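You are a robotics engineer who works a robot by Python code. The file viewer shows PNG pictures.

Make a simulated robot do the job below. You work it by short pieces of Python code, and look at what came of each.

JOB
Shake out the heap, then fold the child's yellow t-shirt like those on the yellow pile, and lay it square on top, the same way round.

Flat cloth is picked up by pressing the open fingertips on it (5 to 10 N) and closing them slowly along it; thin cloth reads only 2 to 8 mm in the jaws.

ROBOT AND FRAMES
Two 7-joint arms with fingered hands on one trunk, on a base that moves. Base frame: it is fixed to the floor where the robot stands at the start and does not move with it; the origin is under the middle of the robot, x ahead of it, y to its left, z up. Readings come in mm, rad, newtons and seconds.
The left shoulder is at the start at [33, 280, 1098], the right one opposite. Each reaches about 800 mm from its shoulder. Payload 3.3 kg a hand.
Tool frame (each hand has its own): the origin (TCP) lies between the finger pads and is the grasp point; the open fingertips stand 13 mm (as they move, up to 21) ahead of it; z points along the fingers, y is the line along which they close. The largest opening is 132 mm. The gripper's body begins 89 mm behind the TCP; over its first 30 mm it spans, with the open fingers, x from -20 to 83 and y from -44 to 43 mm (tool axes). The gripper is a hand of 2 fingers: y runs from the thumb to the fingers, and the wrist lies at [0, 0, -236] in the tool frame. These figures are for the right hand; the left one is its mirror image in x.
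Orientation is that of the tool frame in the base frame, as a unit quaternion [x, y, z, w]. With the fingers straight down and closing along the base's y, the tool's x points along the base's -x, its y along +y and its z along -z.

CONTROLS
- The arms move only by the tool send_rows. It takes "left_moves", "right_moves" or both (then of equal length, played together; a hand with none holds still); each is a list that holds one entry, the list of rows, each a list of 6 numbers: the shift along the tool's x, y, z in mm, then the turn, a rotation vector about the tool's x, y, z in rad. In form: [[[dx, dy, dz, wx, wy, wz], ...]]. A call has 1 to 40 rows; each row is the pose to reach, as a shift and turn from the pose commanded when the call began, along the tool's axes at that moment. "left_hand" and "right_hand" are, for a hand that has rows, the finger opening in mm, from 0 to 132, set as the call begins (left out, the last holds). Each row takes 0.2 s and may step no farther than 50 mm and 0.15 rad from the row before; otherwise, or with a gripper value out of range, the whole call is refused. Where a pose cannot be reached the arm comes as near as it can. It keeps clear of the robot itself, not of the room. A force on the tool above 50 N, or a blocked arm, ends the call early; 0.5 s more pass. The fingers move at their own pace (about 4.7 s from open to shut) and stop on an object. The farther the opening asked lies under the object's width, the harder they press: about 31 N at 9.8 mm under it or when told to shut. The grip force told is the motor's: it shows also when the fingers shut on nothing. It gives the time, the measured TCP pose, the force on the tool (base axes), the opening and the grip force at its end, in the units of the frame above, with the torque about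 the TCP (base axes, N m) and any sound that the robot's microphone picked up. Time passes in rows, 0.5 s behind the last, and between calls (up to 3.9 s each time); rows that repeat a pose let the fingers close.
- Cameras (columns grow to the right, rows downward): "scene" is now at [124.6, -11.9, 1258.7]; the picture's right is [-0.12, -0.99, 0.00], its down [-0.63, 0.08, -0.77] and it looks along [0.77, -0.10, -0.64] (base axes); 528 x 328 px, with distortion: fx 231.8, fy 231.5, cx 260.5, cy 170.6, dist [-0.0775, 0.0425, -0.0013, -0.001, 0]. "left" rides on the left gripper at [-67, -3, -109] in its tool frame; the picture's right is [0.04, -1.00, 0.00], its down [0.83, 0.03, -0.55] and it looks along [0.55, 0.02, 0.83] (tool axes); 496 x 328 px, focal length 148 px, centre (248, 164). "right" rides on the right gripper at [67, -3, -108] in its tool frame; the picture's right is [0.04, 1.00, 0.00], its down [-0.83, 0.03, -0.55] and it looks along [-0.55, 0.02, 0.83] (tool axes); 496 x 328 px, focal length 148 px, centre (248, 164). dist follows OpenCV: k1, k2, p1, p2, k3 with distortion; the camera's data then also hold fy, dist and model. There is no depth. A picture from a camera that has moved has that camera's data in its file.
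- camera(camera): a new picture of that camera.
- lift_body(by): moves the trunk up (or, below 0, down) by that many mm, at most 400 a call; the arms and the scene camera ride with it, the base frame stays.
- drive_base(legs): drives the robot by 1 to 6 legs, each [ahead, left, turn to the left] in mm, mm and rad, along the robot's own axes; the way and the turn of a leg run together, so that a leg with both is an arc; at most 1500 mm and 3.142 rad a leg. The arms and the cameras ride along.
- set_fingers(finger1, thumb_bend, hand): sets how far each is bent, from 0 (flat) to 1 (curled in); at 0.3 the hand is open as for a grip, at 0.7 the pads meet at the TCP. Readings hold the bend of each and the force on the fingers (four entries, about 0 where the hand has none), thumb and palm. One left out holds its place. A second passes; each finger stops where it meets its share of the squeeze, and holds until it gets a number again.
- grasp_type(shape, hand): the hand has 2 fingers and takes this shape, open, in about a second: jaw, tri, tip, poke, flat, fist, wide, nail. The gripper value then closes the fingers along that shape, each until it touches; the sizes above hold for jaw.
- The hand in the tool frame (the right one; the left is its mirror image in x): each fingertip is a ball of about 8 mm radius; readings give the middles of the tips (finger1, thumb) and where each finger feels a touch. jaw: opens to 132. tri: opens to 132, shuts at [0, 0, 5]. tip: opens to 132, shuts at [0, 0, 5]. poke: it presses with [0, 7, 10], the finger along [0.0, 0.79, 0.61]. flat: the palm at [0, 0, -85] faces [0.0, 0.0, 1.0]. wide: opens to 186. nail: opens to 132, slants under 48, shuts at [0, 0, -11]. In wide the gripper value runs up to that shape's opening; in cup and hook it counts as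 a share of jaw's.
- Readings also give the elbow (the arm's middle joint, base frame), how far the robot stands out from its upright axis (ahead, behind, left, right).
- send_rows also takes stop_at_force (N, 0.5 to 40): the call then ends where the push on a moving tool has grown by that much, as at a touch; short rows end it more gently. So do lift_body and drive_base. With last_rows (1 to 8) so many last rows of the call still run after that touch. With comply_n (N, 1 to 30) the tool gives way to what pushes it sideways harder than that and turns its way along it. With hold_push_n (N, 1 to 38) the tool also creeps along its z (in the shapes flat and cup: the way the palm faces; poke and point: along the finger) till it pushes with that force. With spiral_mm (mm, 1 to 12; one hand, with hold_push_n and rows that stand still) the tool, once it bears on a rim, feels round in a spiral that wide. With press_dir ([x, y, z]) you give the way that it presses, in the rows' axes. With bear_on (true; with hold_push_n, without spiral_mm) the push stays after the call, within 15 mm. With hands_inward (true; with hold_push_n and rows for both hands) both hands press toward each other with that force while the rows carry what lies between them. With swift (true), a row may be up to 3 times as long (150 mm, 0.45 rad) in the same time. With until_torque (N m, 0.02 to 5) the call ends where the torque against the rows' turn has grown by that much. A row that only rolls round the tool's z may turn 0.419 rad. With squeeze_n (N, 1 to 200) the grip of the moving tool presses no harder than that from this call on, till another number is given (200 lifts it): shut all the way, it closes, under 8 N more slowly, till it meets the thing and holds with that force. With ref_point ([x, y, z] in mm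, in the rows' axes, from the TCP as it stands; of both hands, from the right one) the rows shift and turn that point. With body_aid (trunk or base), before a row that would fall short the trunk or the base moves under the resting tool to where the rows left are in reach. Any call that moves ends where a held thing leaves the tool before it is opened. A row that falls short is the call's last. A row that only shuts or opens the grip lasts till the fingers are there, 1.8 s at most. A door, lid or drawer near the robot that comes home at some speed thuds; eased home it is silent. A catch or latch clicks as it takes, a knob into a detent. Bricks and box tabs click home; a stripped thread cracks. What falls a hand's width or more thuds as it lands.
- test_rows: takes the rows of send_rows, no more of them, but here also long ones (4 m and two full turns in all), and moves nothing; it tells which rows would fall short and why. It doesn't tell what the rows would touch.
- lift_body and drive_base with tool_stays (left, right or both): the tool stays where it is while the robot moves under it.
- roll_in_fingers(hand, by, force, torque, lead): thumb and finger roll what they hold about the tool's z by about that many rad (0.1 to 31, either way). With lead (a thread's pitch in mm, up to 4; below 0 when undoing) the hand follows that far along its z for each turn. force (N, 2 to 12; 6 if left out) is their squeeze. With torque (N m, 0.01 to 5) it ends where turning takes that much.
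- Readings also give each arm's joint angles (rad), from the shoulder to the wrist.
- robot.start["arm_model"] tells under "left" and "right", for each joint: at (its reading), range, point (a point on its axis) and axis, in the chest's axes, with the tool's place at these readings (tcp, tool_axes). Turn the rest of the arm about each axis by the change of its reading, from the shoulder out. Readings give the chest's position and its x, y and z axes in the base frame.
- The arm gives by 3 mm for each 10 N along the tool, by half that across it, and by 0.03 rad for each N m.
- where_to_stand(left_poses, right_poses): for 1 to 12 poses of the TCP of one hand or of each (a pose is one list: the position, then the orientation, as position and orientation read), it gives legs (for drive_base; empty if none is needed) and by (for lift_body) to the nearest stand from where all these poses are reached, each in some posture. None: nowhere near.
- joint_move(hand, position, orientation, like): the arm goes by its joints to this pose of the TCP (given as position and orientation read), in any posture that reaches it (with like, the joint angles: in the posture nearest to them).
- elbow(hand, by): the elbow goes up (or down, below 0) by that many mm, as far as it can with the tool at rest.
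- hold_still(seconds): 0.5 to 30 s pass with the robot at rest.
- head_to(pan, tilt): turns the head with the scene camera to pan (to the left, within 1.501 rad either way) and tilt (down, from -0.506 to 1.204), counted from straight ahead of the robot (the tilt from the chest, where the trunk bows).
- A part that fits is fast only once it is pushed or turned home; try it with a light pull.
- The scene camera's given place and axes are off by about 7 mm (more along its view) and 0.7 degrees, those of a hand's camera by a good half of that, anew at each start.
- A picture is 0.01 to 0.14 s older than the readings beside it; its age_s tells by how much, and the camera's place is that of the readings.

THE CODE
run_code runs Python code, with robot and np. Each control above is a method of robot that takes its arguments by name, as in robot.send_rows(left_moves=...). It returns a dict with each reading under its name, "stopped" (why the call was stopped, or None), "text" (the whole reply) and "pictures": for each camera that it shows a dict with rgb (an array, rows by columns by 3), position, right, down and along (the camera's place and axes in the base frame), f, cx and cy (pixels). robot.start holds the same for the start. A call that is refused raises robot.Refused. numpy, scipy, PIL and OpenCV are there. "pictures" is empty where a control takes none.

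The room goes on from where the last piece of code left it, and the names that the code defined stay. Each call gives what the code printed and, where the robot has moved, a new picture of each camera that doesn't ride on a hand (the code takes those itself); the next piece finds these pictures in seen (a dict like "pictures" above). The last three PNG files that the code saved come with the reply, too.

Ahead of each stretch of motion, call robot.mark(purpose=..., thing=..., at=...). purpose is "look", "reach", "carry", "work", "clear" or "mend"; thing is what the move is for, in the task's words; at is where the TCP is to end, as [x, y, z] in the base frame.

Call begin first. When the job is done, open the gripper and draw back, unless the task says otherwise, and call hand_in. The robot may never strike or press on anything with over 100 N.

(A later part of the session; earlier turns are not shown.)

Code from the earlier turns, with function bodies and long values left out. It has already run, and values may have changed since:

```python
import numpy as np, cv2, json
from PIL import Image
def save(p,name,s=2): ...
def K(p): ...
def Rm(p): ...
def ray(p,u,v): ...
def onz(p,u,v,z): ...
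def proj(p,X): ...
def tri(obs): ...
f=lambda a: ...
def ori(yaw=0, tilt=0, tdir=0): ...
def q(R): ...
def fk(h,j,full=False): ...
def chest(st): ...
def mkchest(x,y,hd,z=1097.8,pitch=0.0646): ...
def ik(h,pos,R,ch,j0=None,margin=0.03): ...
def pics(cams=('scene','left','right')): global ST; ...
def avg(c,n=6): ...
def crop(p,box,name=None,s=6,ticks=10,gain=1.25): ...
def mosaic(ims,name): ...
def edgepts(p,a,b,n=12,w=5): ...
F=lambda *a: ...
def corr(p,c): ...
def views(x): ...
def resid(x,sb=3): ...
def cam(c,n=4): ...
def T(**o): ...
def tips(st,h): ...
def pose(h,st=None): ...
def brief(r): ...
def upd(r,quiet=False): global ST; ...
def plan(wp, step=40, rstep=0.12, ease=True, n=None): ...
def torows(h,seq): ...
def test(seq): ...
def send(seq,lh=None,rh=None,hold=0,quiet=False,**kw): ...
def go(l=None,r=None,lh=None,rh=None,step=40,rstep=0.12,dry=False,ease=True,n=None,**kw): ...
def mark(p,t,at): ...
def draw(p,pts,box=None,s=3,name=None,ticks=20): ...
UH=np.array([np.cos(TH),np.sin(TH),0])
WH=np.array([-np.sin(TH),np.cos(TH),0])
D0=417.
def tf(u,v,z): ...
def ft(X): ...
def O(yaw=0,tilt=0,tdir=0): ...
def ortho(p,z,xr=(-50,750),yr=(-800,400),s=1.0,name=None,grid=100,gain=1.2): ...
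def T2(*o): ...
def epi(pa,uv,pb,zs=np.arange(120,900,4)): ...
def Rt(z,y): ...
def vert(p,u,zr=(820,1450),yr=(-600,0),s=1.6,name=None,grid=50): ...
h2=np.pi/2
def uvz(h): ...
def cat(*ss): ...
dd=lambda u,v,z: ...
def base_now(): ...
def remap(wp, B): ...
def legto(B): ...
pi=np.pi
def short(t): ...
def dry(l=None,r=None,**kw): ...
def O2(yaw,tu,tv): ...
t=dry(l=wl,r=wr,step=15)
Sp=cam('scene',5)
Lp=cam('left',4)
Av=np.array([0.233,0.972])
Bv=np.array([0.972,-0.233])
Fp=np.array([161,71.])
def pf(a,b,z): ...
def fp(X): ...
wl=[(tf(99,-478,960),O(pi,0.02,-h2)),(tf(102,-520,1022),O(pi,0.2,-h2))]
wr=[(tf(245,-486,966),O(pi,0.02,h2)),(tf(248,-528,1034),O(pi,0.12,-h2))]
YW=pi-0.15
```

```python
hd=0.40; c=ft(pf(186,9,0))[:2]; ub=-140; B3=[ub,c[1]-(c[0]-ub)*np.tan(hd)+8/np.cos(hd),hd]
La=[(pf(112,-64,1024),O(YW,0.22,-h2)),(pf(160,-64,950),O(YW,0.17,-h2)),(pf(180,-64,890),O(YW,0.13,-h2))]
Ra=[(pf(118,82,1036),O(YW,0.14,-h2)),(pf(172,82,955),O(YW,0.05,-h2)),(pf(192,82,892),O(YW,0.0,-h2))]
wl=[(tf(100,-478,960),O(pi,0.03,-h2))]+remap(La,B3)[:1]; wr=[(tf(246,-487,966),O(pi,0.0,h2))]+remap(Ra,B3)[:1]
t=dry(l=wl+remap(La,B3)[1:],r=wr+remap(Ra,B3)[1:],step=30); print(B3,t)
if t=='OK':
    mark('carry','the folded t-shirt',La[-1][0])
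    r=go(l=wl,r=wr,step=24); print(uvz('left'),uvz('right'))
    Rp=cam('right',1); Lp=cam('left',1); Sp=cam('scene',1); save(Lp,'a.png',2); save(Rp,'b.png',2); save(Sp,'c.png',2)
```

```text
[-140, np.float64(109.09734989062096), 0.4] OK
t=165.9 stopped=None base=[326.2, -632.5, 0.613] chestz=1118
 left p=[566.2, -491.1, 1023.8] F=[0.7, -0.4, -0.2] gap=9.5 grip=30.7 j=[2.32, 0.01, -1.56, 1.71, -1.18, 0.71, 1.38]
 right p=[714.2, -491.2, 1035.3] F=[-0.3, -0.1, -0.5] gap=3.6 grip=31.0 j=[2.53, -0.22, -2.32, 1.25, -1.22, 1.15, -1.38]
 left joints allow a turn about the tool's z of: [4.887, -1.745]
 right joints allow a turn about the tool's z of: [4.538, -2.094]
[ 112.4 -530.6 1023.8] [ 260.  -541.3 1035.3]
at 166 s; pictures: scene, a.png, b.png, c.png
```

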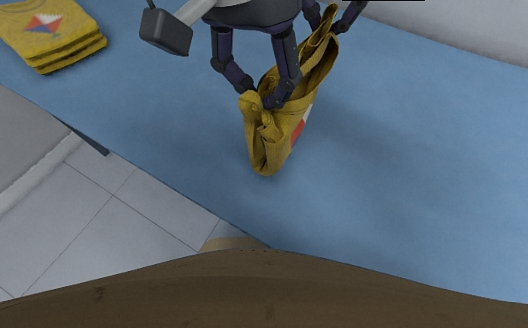

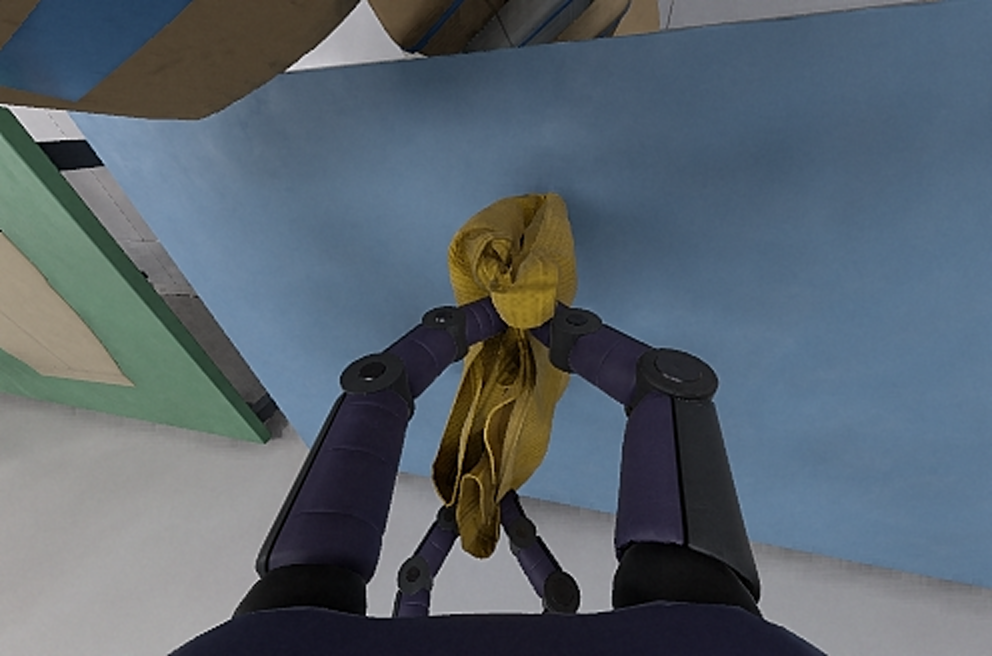

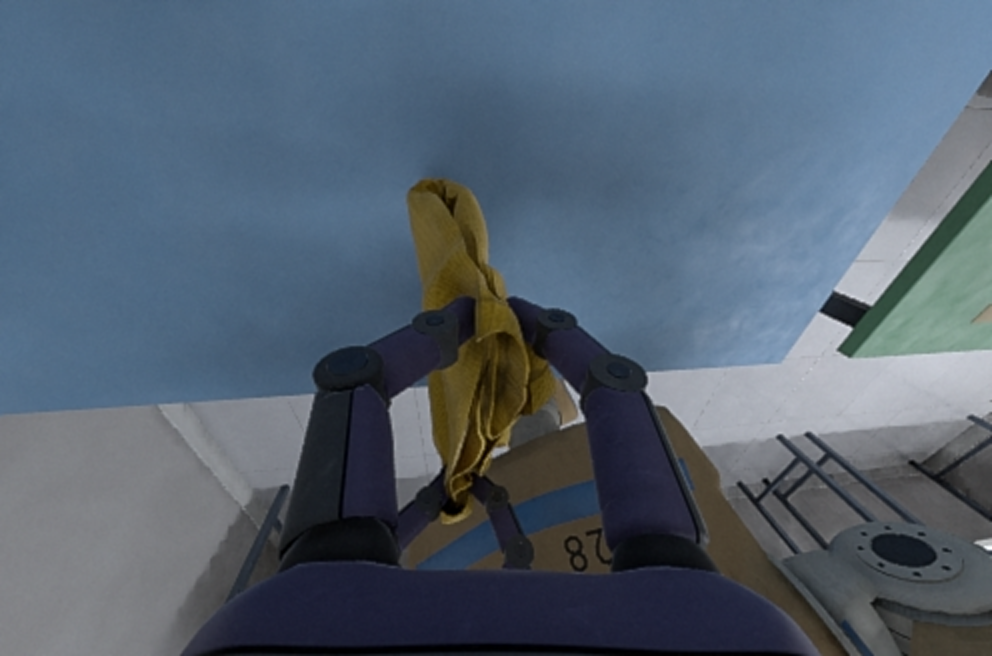

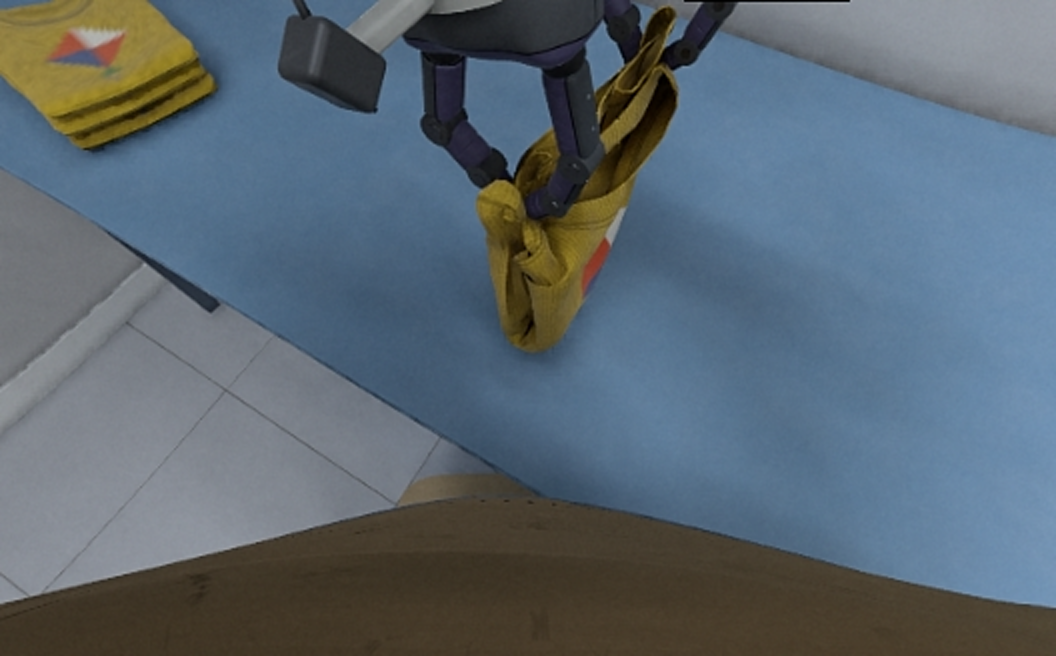

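```python
Rp=cam('right',2); Lp=cam('left',2); Sp=cam('scene',2)
mosaic([crop(Sp,(230,80,330,190),s=7,gain=1.6),crop(Lp,(215,85,300,170),s=7,gain=1.6),crop(Rp,(190,80,270,170),s=6,gain=1.6)],'a.png')
print(T2((Sp,266,176),(Lp,270,97)))
for z in (810,820,830,840): print(z,ft(onz(Rp,216,90,z)),ft(onz(Lp,270,97,z)),ft(onz(Sp,266,176,z)))
```

```text
(array([ 106.5, -533.8,  822.8]), [2.9, 2.9])
810 [ 287.6 -509.1  810. ] [ 106.6 -533.4  810. ] [ 114. -533.  810.]
820 [ 288.7 -509.6  820. ] [ 104.6 -532.5  820. ] [ 110.2 -534.8  820. ]
830 [ 289.8 -510.1  830. ] [ 102.5 -531.6  830. ] [ 106.3 -536.6  830. ]
840 [ 291.  -510.7  840. ] [ 100.5 -530.7  840. ] [ 102.4 -538.5  840. ]
at 166 s; pictures: a.png
```

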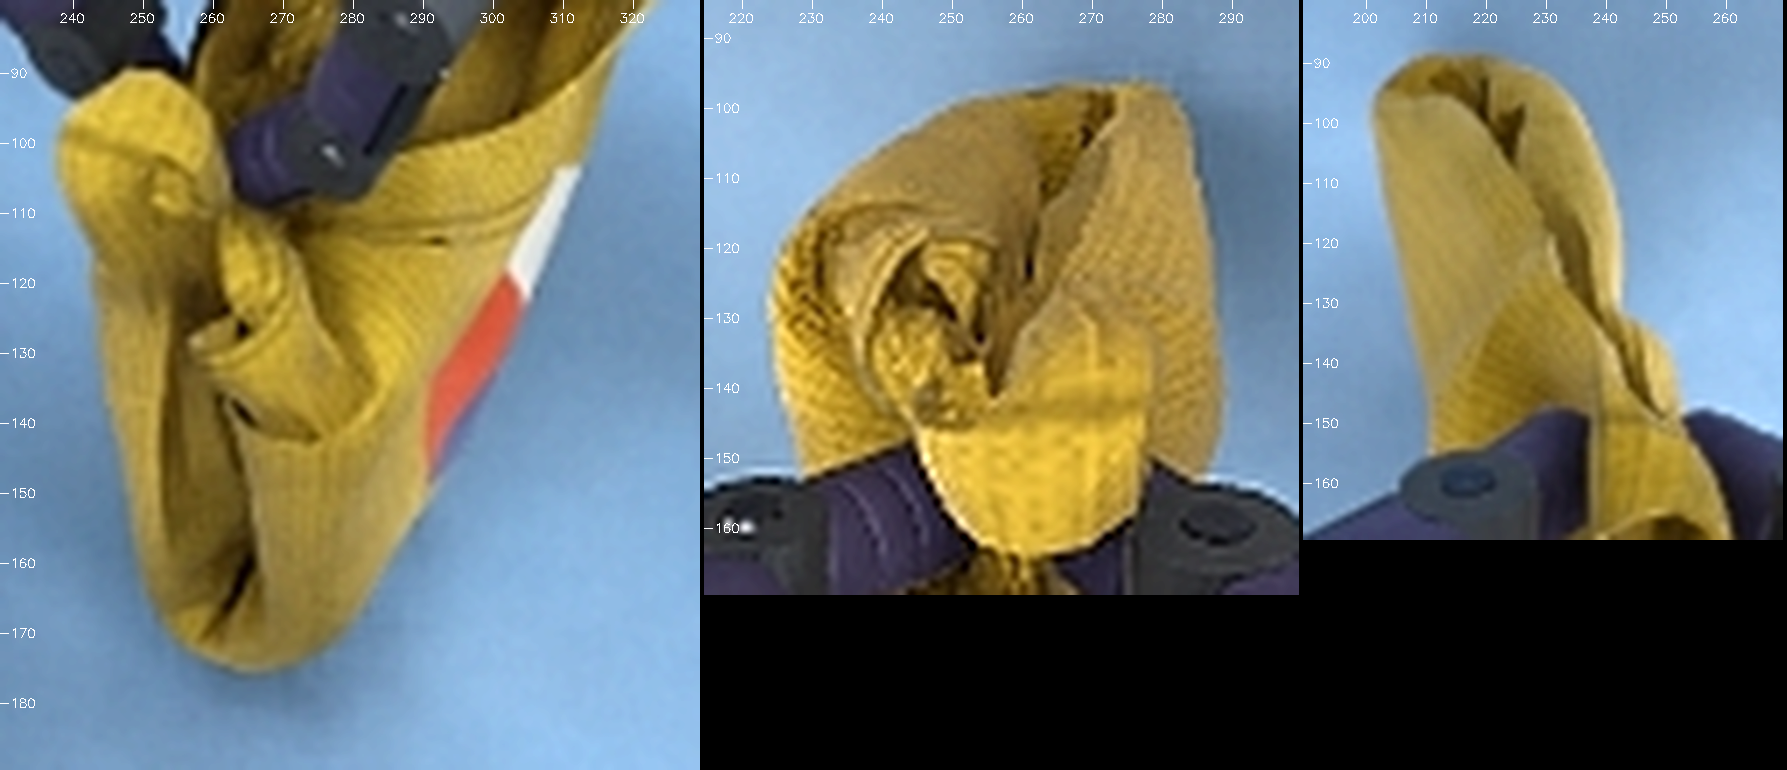

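```python
pL,RL=pose('left'); pR,RR=pose('right')
mark('carry','the folded t-shirt',pf(186,-64,890))
r=go(l=[(pL+[0,0,11],RL)],n=2,quiet=True)
s_=-185*Av
B2=[B3[0]+s_[0],B3[1]+s_[1],B3[2]]; print(B2,legto(B2))
r=upd(robot.drive_base(legs=[legto(B2)])); print(base_now(),fp(pose('left')[0]),fp(pose('right')[0]))
```

```text
[np.float64(-183.10500000000002), np.float64(-70.72265010937903), 0.4] [223.7334073588095, 541.47081543565, -0.14100000000000001]
t=170.7 stopped=None base=[224.4, -46.9, 0.467] chestz=1118
 left p=[486.9, 61.3, 1034.6] F=[0.5, -0.7, -0.2] gap=9.5 grip=31.0 j=[2.34, 0.0, -1.56, 1.68, -1.2, 0.74, 1.36]
 right p=[632.7, 41.5, 1035.5] F=[-0.7, -0.2, -0.9] gap=3.6 grip=31.0 j=[2.54, -0.22, -2.32, 1.25, -1.22, 1.15, -1.37]
[-196.6    -62.9      0.395] [ -64.1  -75.1 1034.6] [ -59.9   71.9 1035.5]
at 171 s; pictures: scene
```

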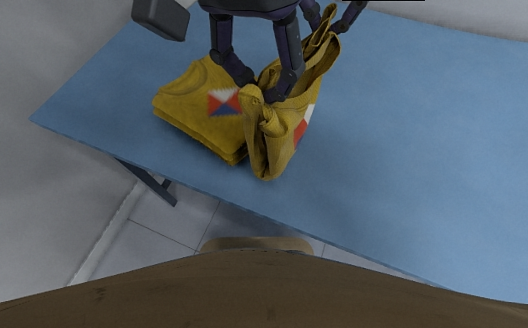

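```python
def orthoP(p,z,ar=(-120,300),br=(-160,160),s=2.5,grid=20,gain=1.3,outline=True):
    bs=np.arange(br[1],br[0],-1/s); as_=np.arange(ar[1],ar[0],-1/s); AA,BB=np.meshgrid(as_,bs)
    uv_=Fp+AA.ravel()[:,None]*Av+BB.ravel()[:,None]*Bv
    X=(uv_[:,:1]+D0)*UH+uv_[:,1:]*WH+np.array([0,0,z]); uv=proj(p,X).astype(np.float32)
    im=np.ascontiguousarray(np.clip(cv2.remap(p['rgb'],uv[:,0].reshape(AA.shape),uv[:,1].reshape(AA.shape),cv2.INTER_CUBIC)*gain,0,255).astype(np.uint8)); ov=im.copy()
    for b in range(br[0],br[1]+1,grid):
        r=int((br[1]-b)*s); cv2.line(ov,(0,r),(im.shape[1],r),(255,255,255),1)
        for I in(im,ov): cv2.putText(I,str(b),(2,r-2),0,0.4,(255,0,0),1)
    for a in range(ar[0],ar[1]+1,grid):
        c=int((ar[1]-a)*s); cv2.line(ov,(c,0),(c,im.shape[0]),(255,255,255),1)
        for I in(im,ov): cv2.putText(I,str(a),(c+2,12),0,0.4,(255,0,0),1)
    im=cv2.addWeighted(im,0.8,ov,0.2,0)
    if outline:
        o=np.array([(0,-96),(213,-96),(232,-55),(222,0),(232,55),(213,96),(0,96)]); cv2.polylines(im,[np.stack([(ar[1]-o[:,0])*s,(br[1]-o[:,1])*s],1).astype(np.int32)],True,(255,0,255),1)
    return im
Rp=cam('right',2); Lp=cam('left',2); Sp=cam('scene',2)
save(Sp,'a.png',3); mosaic([orthoP(Lp,858,s=2),orthoP(Rp,858,s=2)],'b.png'); Image.fromarray(orthoP(Sp,858)).save('c.png')
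```

```text
at 171 s; pictures: a.png, b.png, c.png
```

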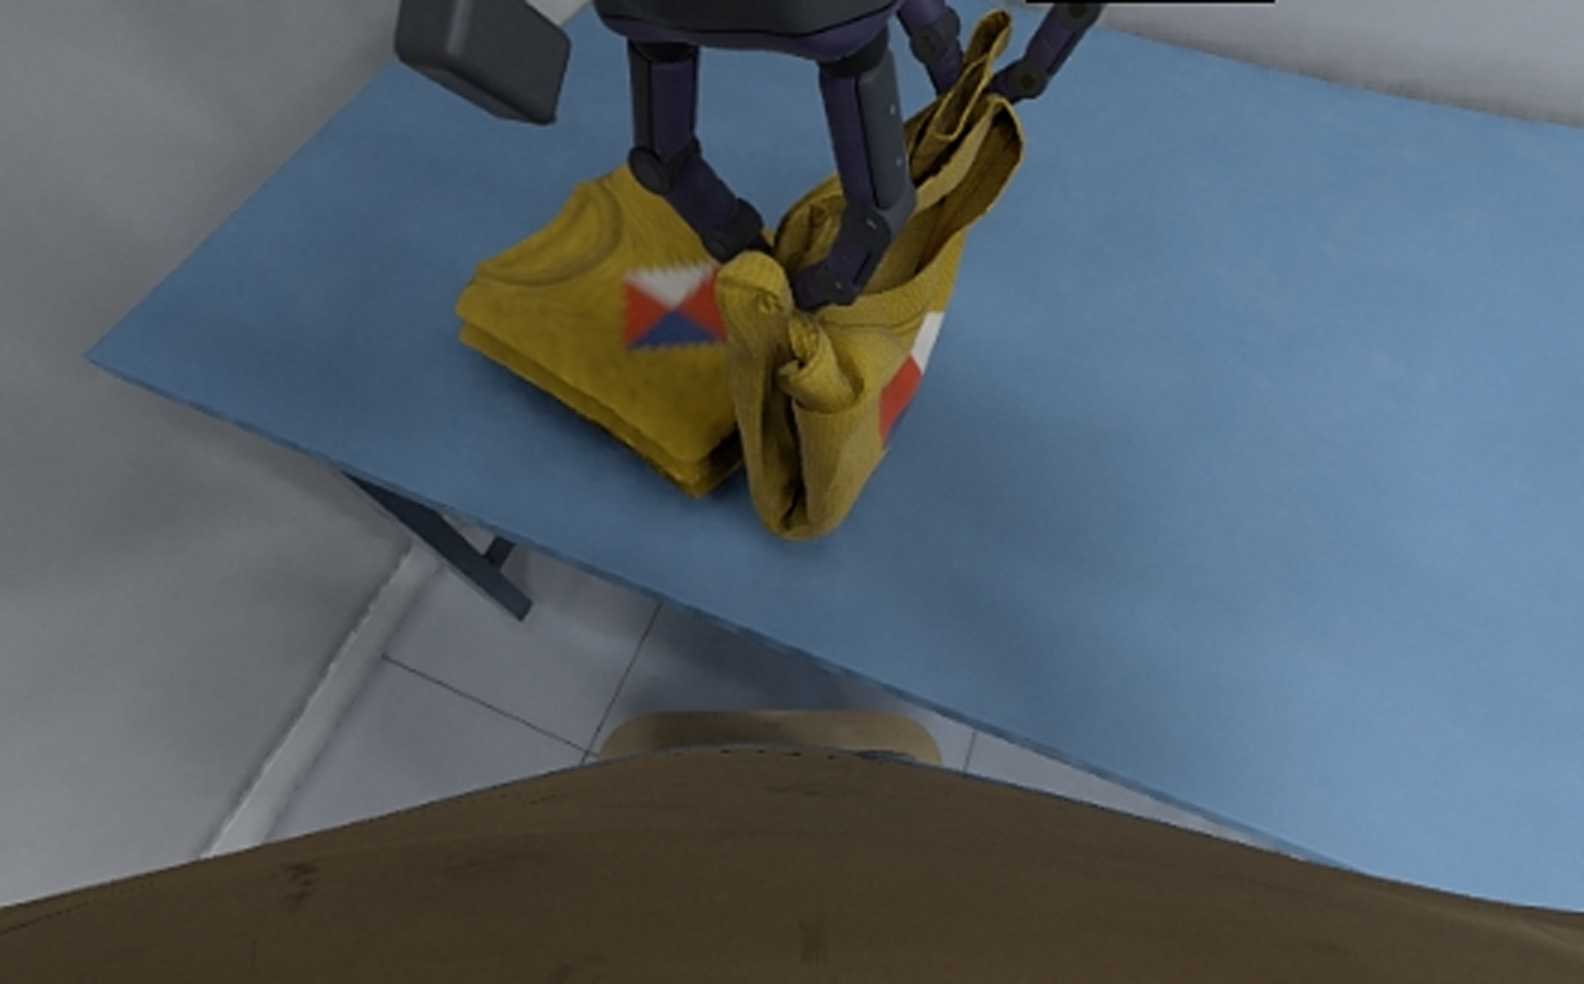

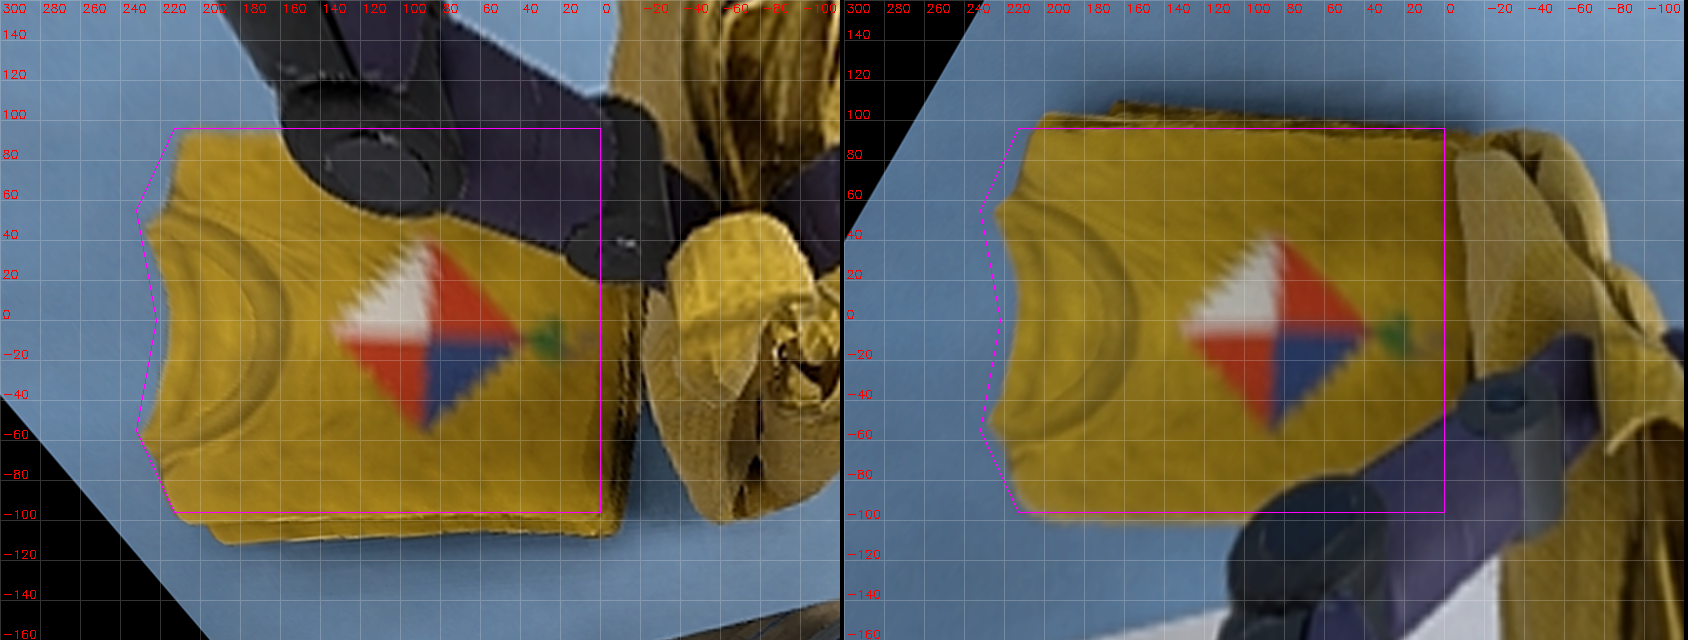

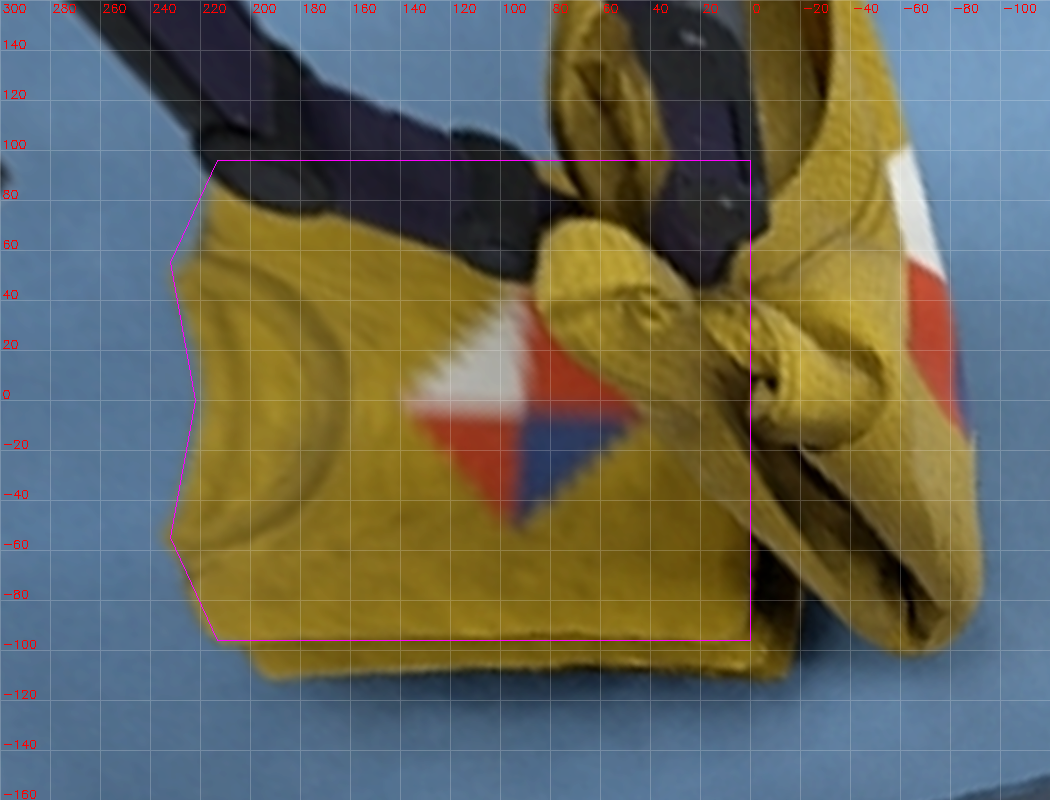

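```python
b=base_now(); YW=pi-0.2
sh_=150*Av+4*Bv; B4=[b[0]+sh_[0],b[1]+sh_[1],b[2]]; print(B4)
pre_l=[(pf(-64,-75,1014),O(YW,0.22,-h2))]; pre_r=[(pf(-62,72,1014),O(YW,0.14,-h2))]
for tr in (0.0,0.08,0.15):
  for ae in (172,190):
    La=[(pf(138,-70,962),O(YW,0.17,-h2)),(pf(ae,-69,892),O(YW,0.1,-h2))]
    Ra=[(pf(140,77,962),O(YW,0.03,-h2)),(pf(ae+2,78,892),O(YW,tr,h2))]
    print(tr,ae,dry(l=pre_l+remap(La,B4),r=pre_r+remap(Ra,B4),step=22))
```

```text
[np.float64(-157.762), np.float64(81.96799999999999), np.float64(0.395)]
0.0 172 OK
0.0 190 right hand would fall short: row 7, 8, 9, 10 (row 7: the arm would meet the robot's body; short by 10.0 mm and 0.0 rad; the last pose is in reach with the trunk moved by 
0.08 172 OK
0.08 190 OK
0.15 172 OK
0.15 190 OK
at 171 s; pictures: scene
```

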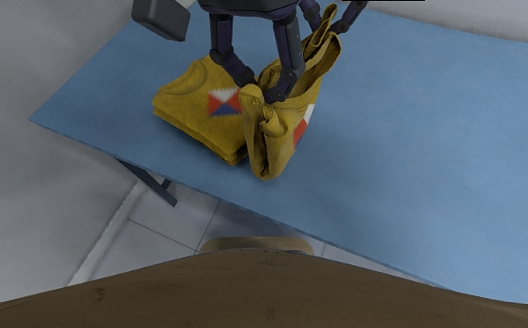

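```python
mark('carry','the folded t-shirt',pf(172,-69,894))
r=go(l=pre_l,r=pre_r,step=12,quiet=True)
r=upd(robot.drive_base(legs=[legto(B4)]),True); print(r['stopped'],base_now(),fp(pose('left')[0]),fp(pose('right')[0]))
save(cam('scene',1),'a.png',2)
La=[(pf(138,-70,962),O(YW,0.17,-h2)),(pf(171,-69,896),O(YW,0.12,-h2))]
Ra=[(pf(140,77,962),O(YW,0.04,-h2)),(pf(173,78,896),O(YW,0.02,h2))]
t=dry(l=La,r=Ra,step=20); print(t)
if t=='OK':
    r=go(l=La,r=Ra,step=20); print(fp(pose('left')[0]),fp(pose('right')[0]))
    Rp=cam('right',2); Lp=cam('left',2); Sp=cam('scene',2)
    mosaic([crop(Lp,(0,40,400,300),s=2,ticks=40,gain=1.4),crop(Rp,(96,40,496,300),s=2,ticks=40,gain=1.4)],'b.png'); crop(Sp,(150,20,400,230),'c.png',5,gain=1.5)
```

```text
None [-155.      86.4      0.399] [  88.5  -73.4 1013.8] [  90.6   72.8 1013.5]
OK
t=177.2 stopped=None base=[255.0, 104.8, 0.471] chestz=1118
 left p=[531.0, 291.5, 895.9] F=[0.5, -0.7, 0.8] gap=9.5 grip=30.3 j=[2.08, 0.08, -1.8, 1.81, -1.14, 0.41, 1.19]
 right p=[675.9, 270.1, 896.2] F=[-0.3, 0.0, 0.5] gap=3.7 grip=30.6 j=[2.13, -0.21, -2.21, 1.16, -1.03, 0.73, -1.12]
 left joints allow a turn about the tool's z of: [4.538, -1.92]
 right joints allow a turn about the tool's z of: [4.363, -0.698]
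[170.  -68.9 895.9] [172.5  77.5 896.2]
at 178 s; pictures: scene, a.png, b.png, c.png
```

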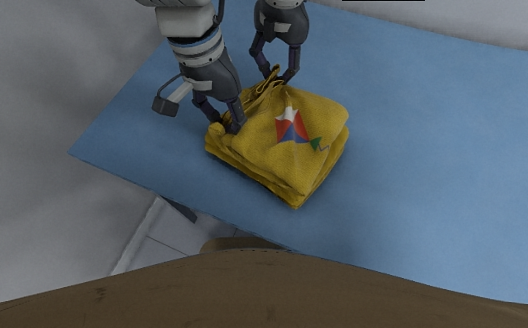

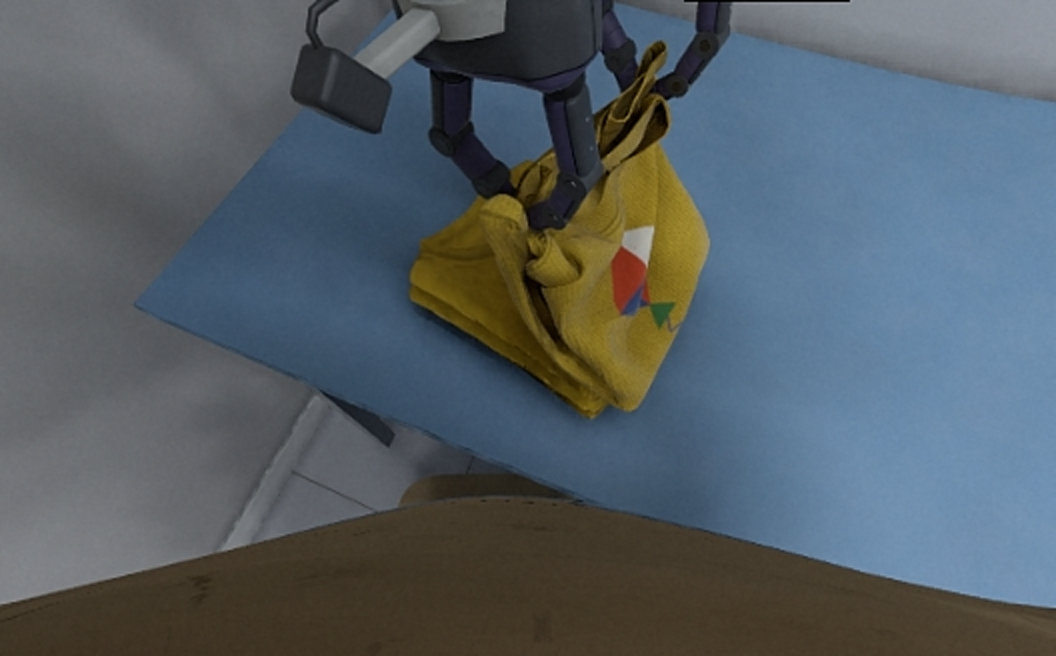

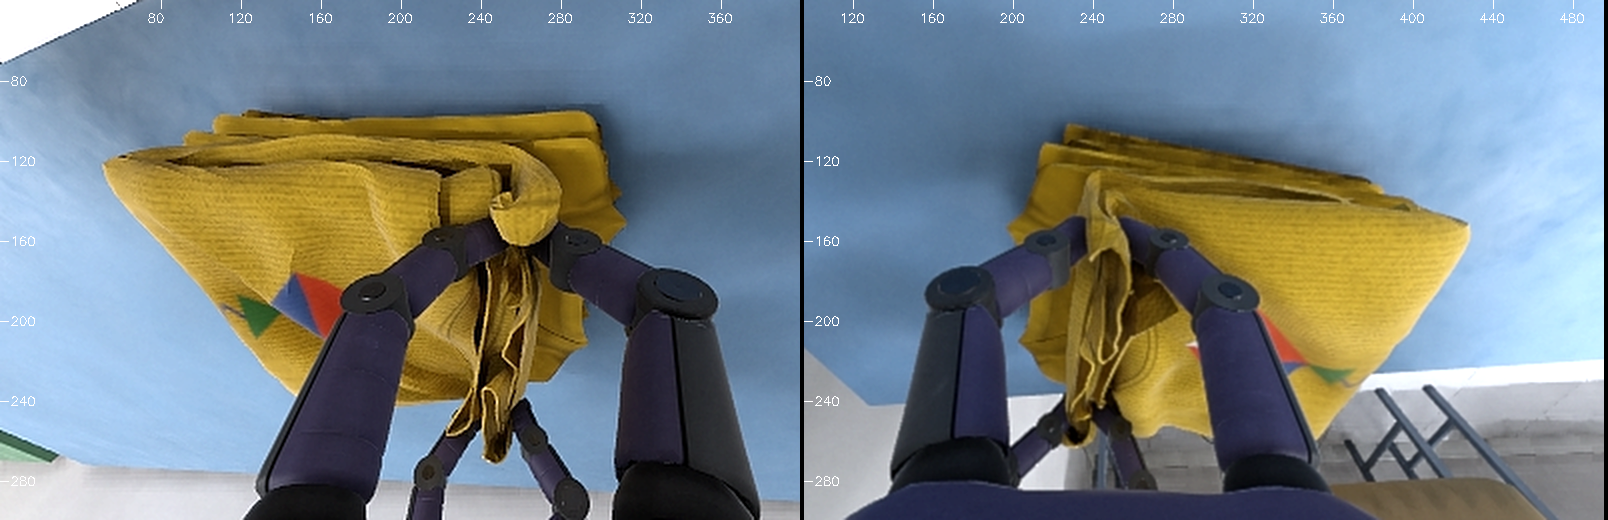

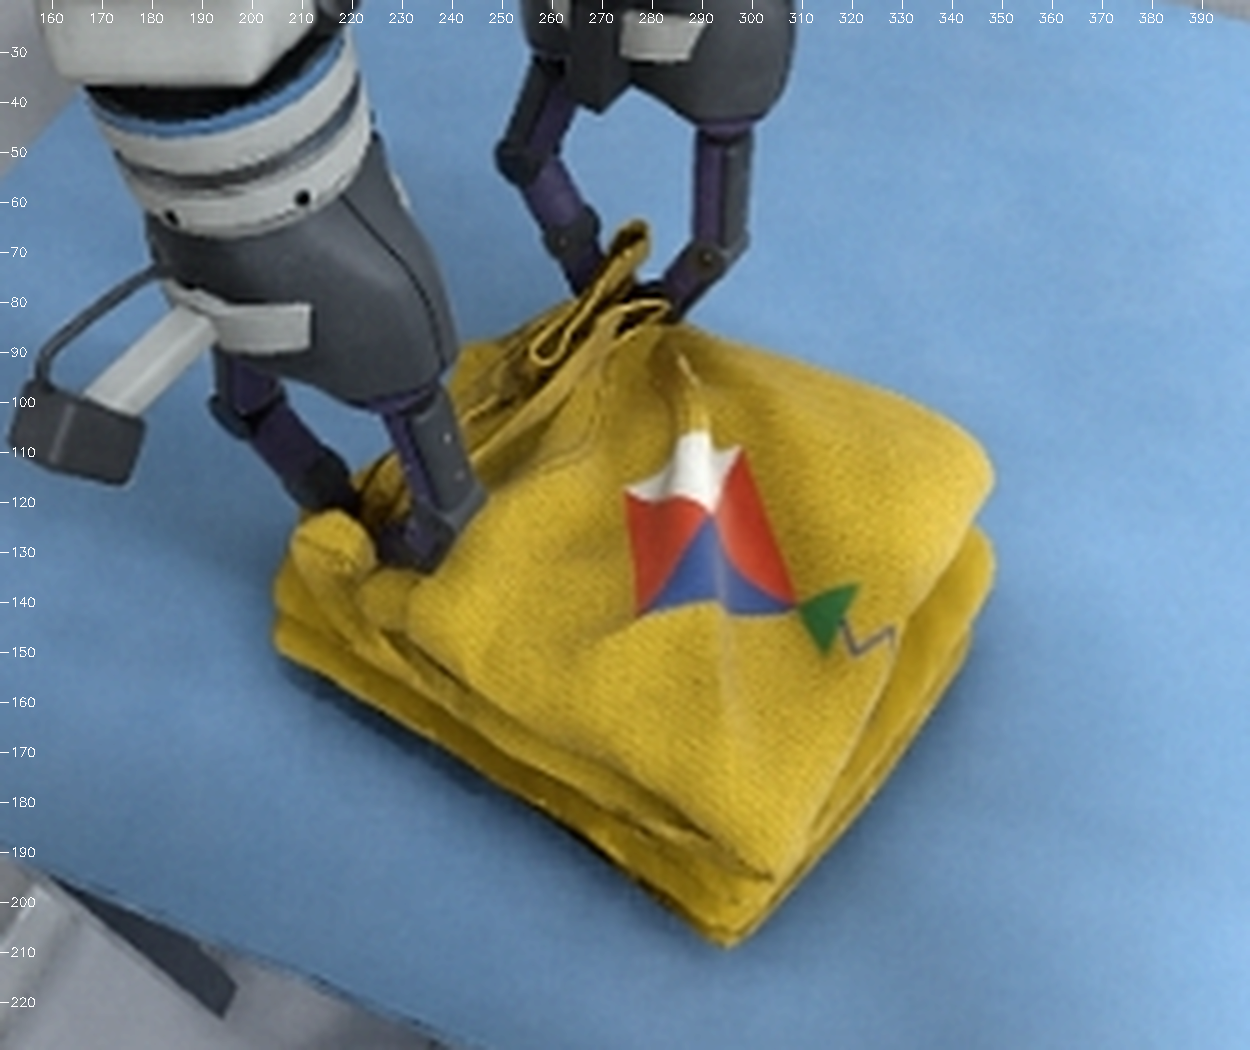

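```python
Rp=cam('right',3); Lp=cam('left',3); Sp=cam('scene',4)
def TP(*o):
    X,e=tri(o); return fp(X),e
print('near fold corner',TP((Lp,51.5,123),(Sp,306,195)))
print('far fold corner',TP((Rp,428.5,153),(Sp,348,114)))
print('kite tail',TP((Lp,131,208),(Sp,314.5,150.5)))
print('pile near-right bottom',fp(onz(Sp,295,209,803)),' pile top neck far/near',fp(onz(Rp,197,152,858)),fp(onz(Lp,313,153,858)))
mosaic([orthoP(Sp,885,ar=(-60,280),br=(-140,140),s=2.6),orthoP(Lp,870,ar=(-60,280),br=(-140,140),s=2.6)],'a.png')
mosaic([orthoP(Rp,875,ar=(-60,280),br=(-140,140),s=2.6),orthoP(Rp,858,ar=(-60,280),br=(-140,140),s=2.6)],'b.png')
```

```text
near fold corner (array([ -0.9, -94.1, 895.6]), [0.2, 0.2])
far fold corner (array([ 14.5,  93. , 891.9]), [2.2, 2.2])
kite tail (array([ 32.2,  -9.4, 901.9]), [11.1, 11.1])
pile near-right bottom [  3.3 -93.7 803. ]  pile top neck far/near [228.7  56.2 858. ] [234.6 -57.1 858. ]
at 183 s; pictures: a.png, b.png
```

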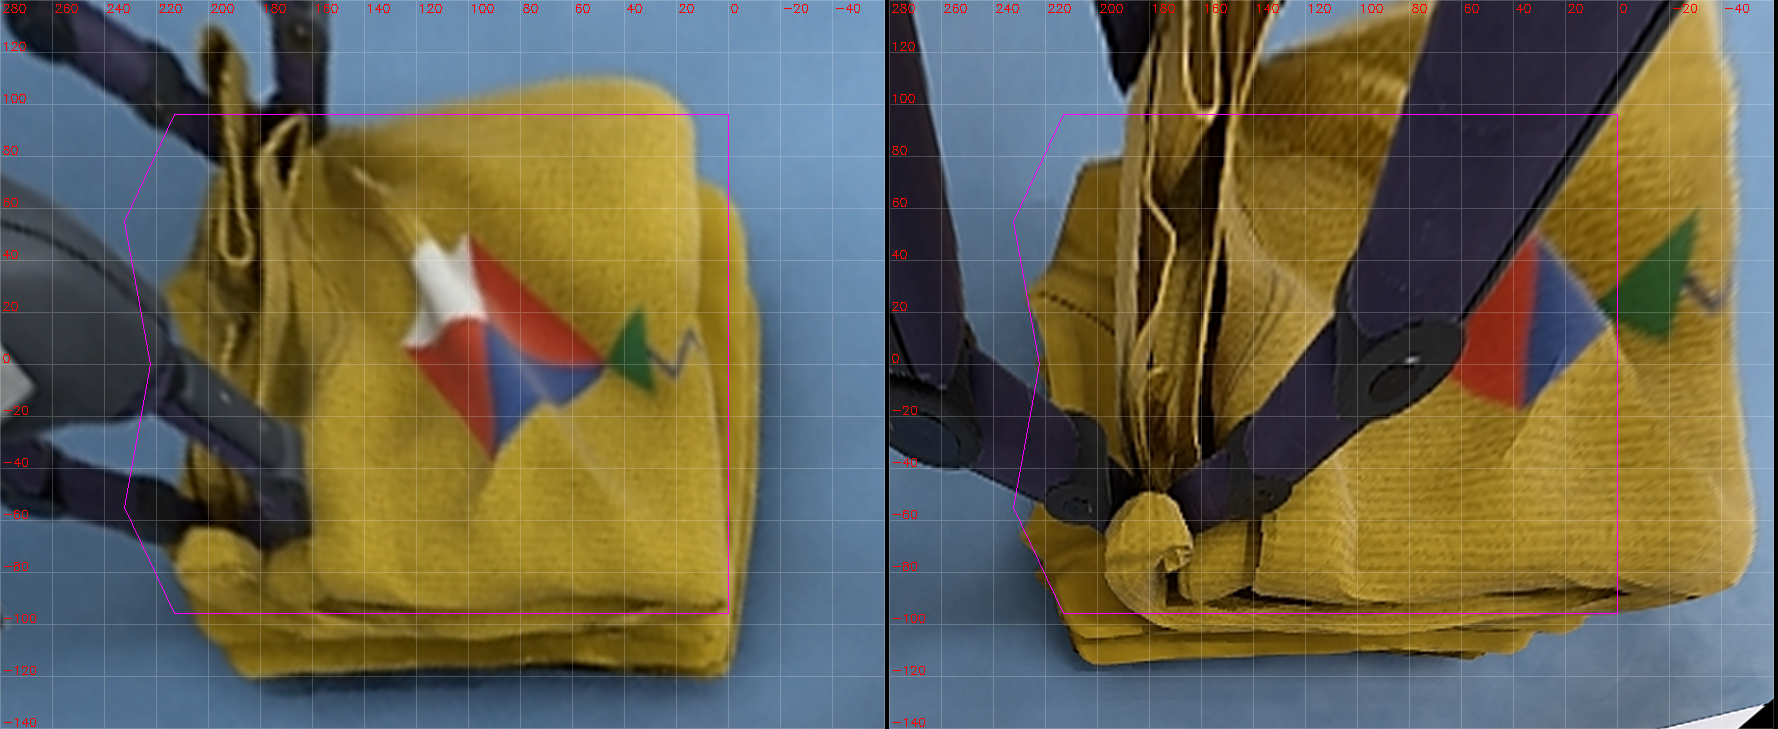

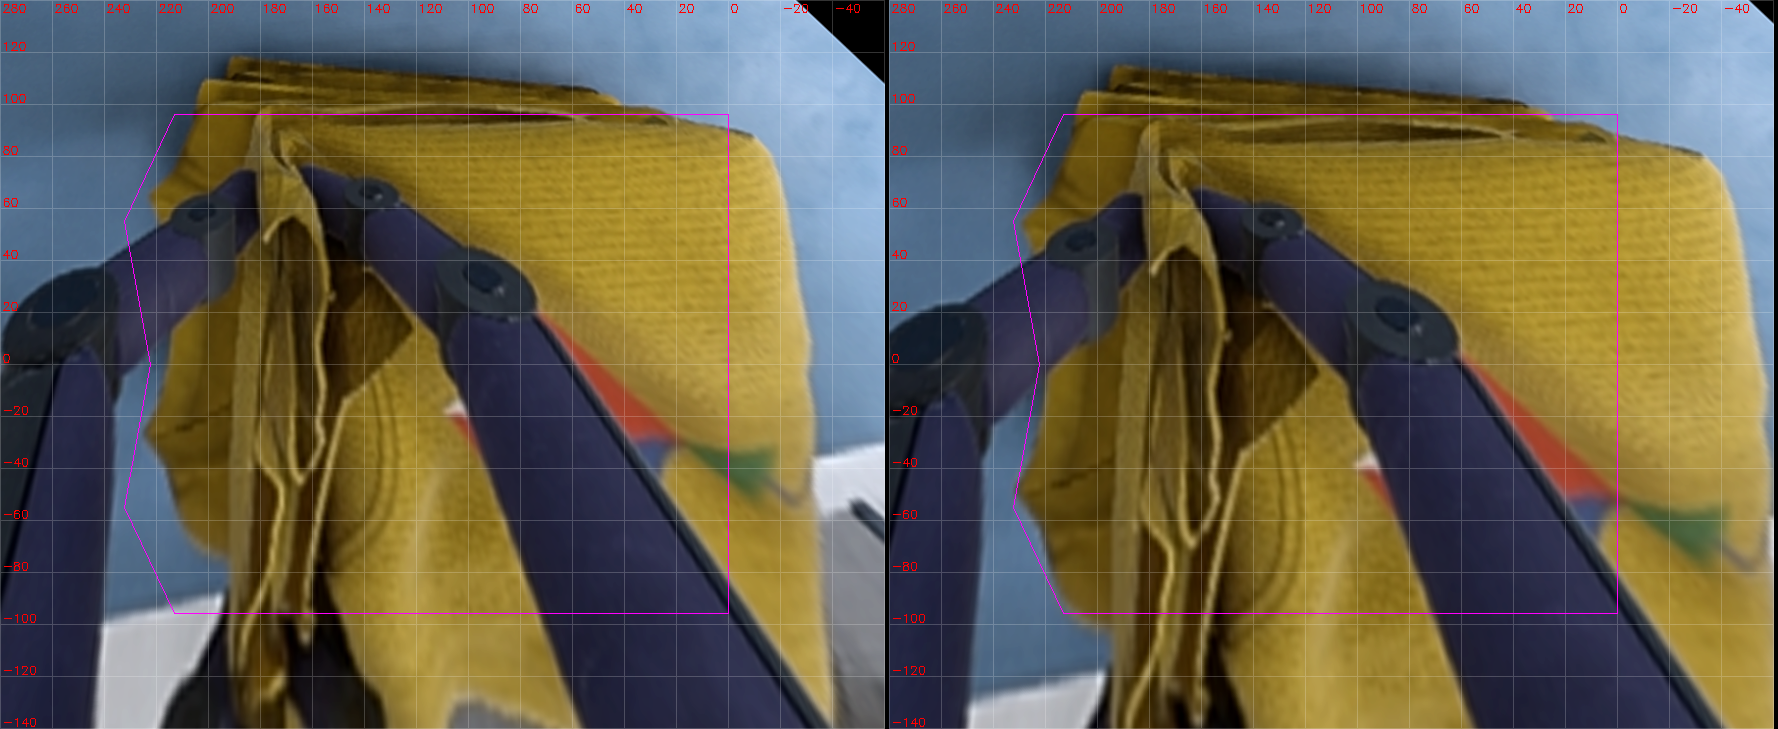

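```python
def Op(t): return O(YW,abs(t),(h2-0.235) if t>=0 else (-h2-0.235))
tl=np.interp(range(9),[0,8],[-0.12,0.06]); tr=np.interp(range(9),[0,8],[0.02,0.13])
da=[0,0,2,5,8,11,14,16,18]; zz=[892,890,890,890,891,891,892,892,893]
seq={'left':[(pf(170+d,-69,z),Op(t)) for d,z,t in zip(da,zz,tl)],'right':[(pf(172.5+d,77.5,z),Op(t)) for d,z,t in zip(da,zz,tr)]}
t=test(seq)
if short(t)=='OK':
    mark('clear','the folded t-shirt on the pile',seq['left'][-1][0])
    r=send(seq,lh=46,rh=44); print(fp(pose('left')[0]),fp(pose('right')[0]))
    Rp=cam('right',2); Lp=cam('left',2); Sp=cam('scene',3)
    mosaic([crop(Lp,(20,80,340,290),s=3,ticks=40,gain=1.4),crop(Rp,(170,80,460,290),s=3,ticks=40,gain=1.4)],'b.png'); crop(Sp,(170,40,370,220),'c.png',6,gain=1.5)
```

```text
TEST n=9: every row is in reach
left fingertips at the last pose, as now bent (base frame): [[534.0, 310.0, 891.0], [537.0, 329.0, 892.0]]
right fingertips at the last pose, as now bent (base frame): [[679.0, 284.0, 887.0], [681.0, 303.0, 891.0]]
t=189.8 stopped=None base=[255.0, 104.8, 0.471] chestz=1118
 left p=[534.0, 309.0, 893.1] F=[0.2, -0.3, 0.4] gap=15.8 grip=1.3 j=[2.14, -0.06, -1.87, 1.75, -1.22, 0.43, 1.2]
 right p=[679.4, 287.4, 893.2] F=[-0.1, -0.5, 0.1] gap=16.0 grip=0.9 j=[2.11, -0.14, -2.14, 1.23, -0.97, 0.6, -1.08]
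 left joints allow a turn about the tool's z of: [4.363, -1.745]
 right joints allow a turn about the tool's z of: [4.363, -1.745]
[187.8 -68.9 893.1] [190.2  78.1 893.2]
at 190 s; pictures: scene, b.png, c.png
```

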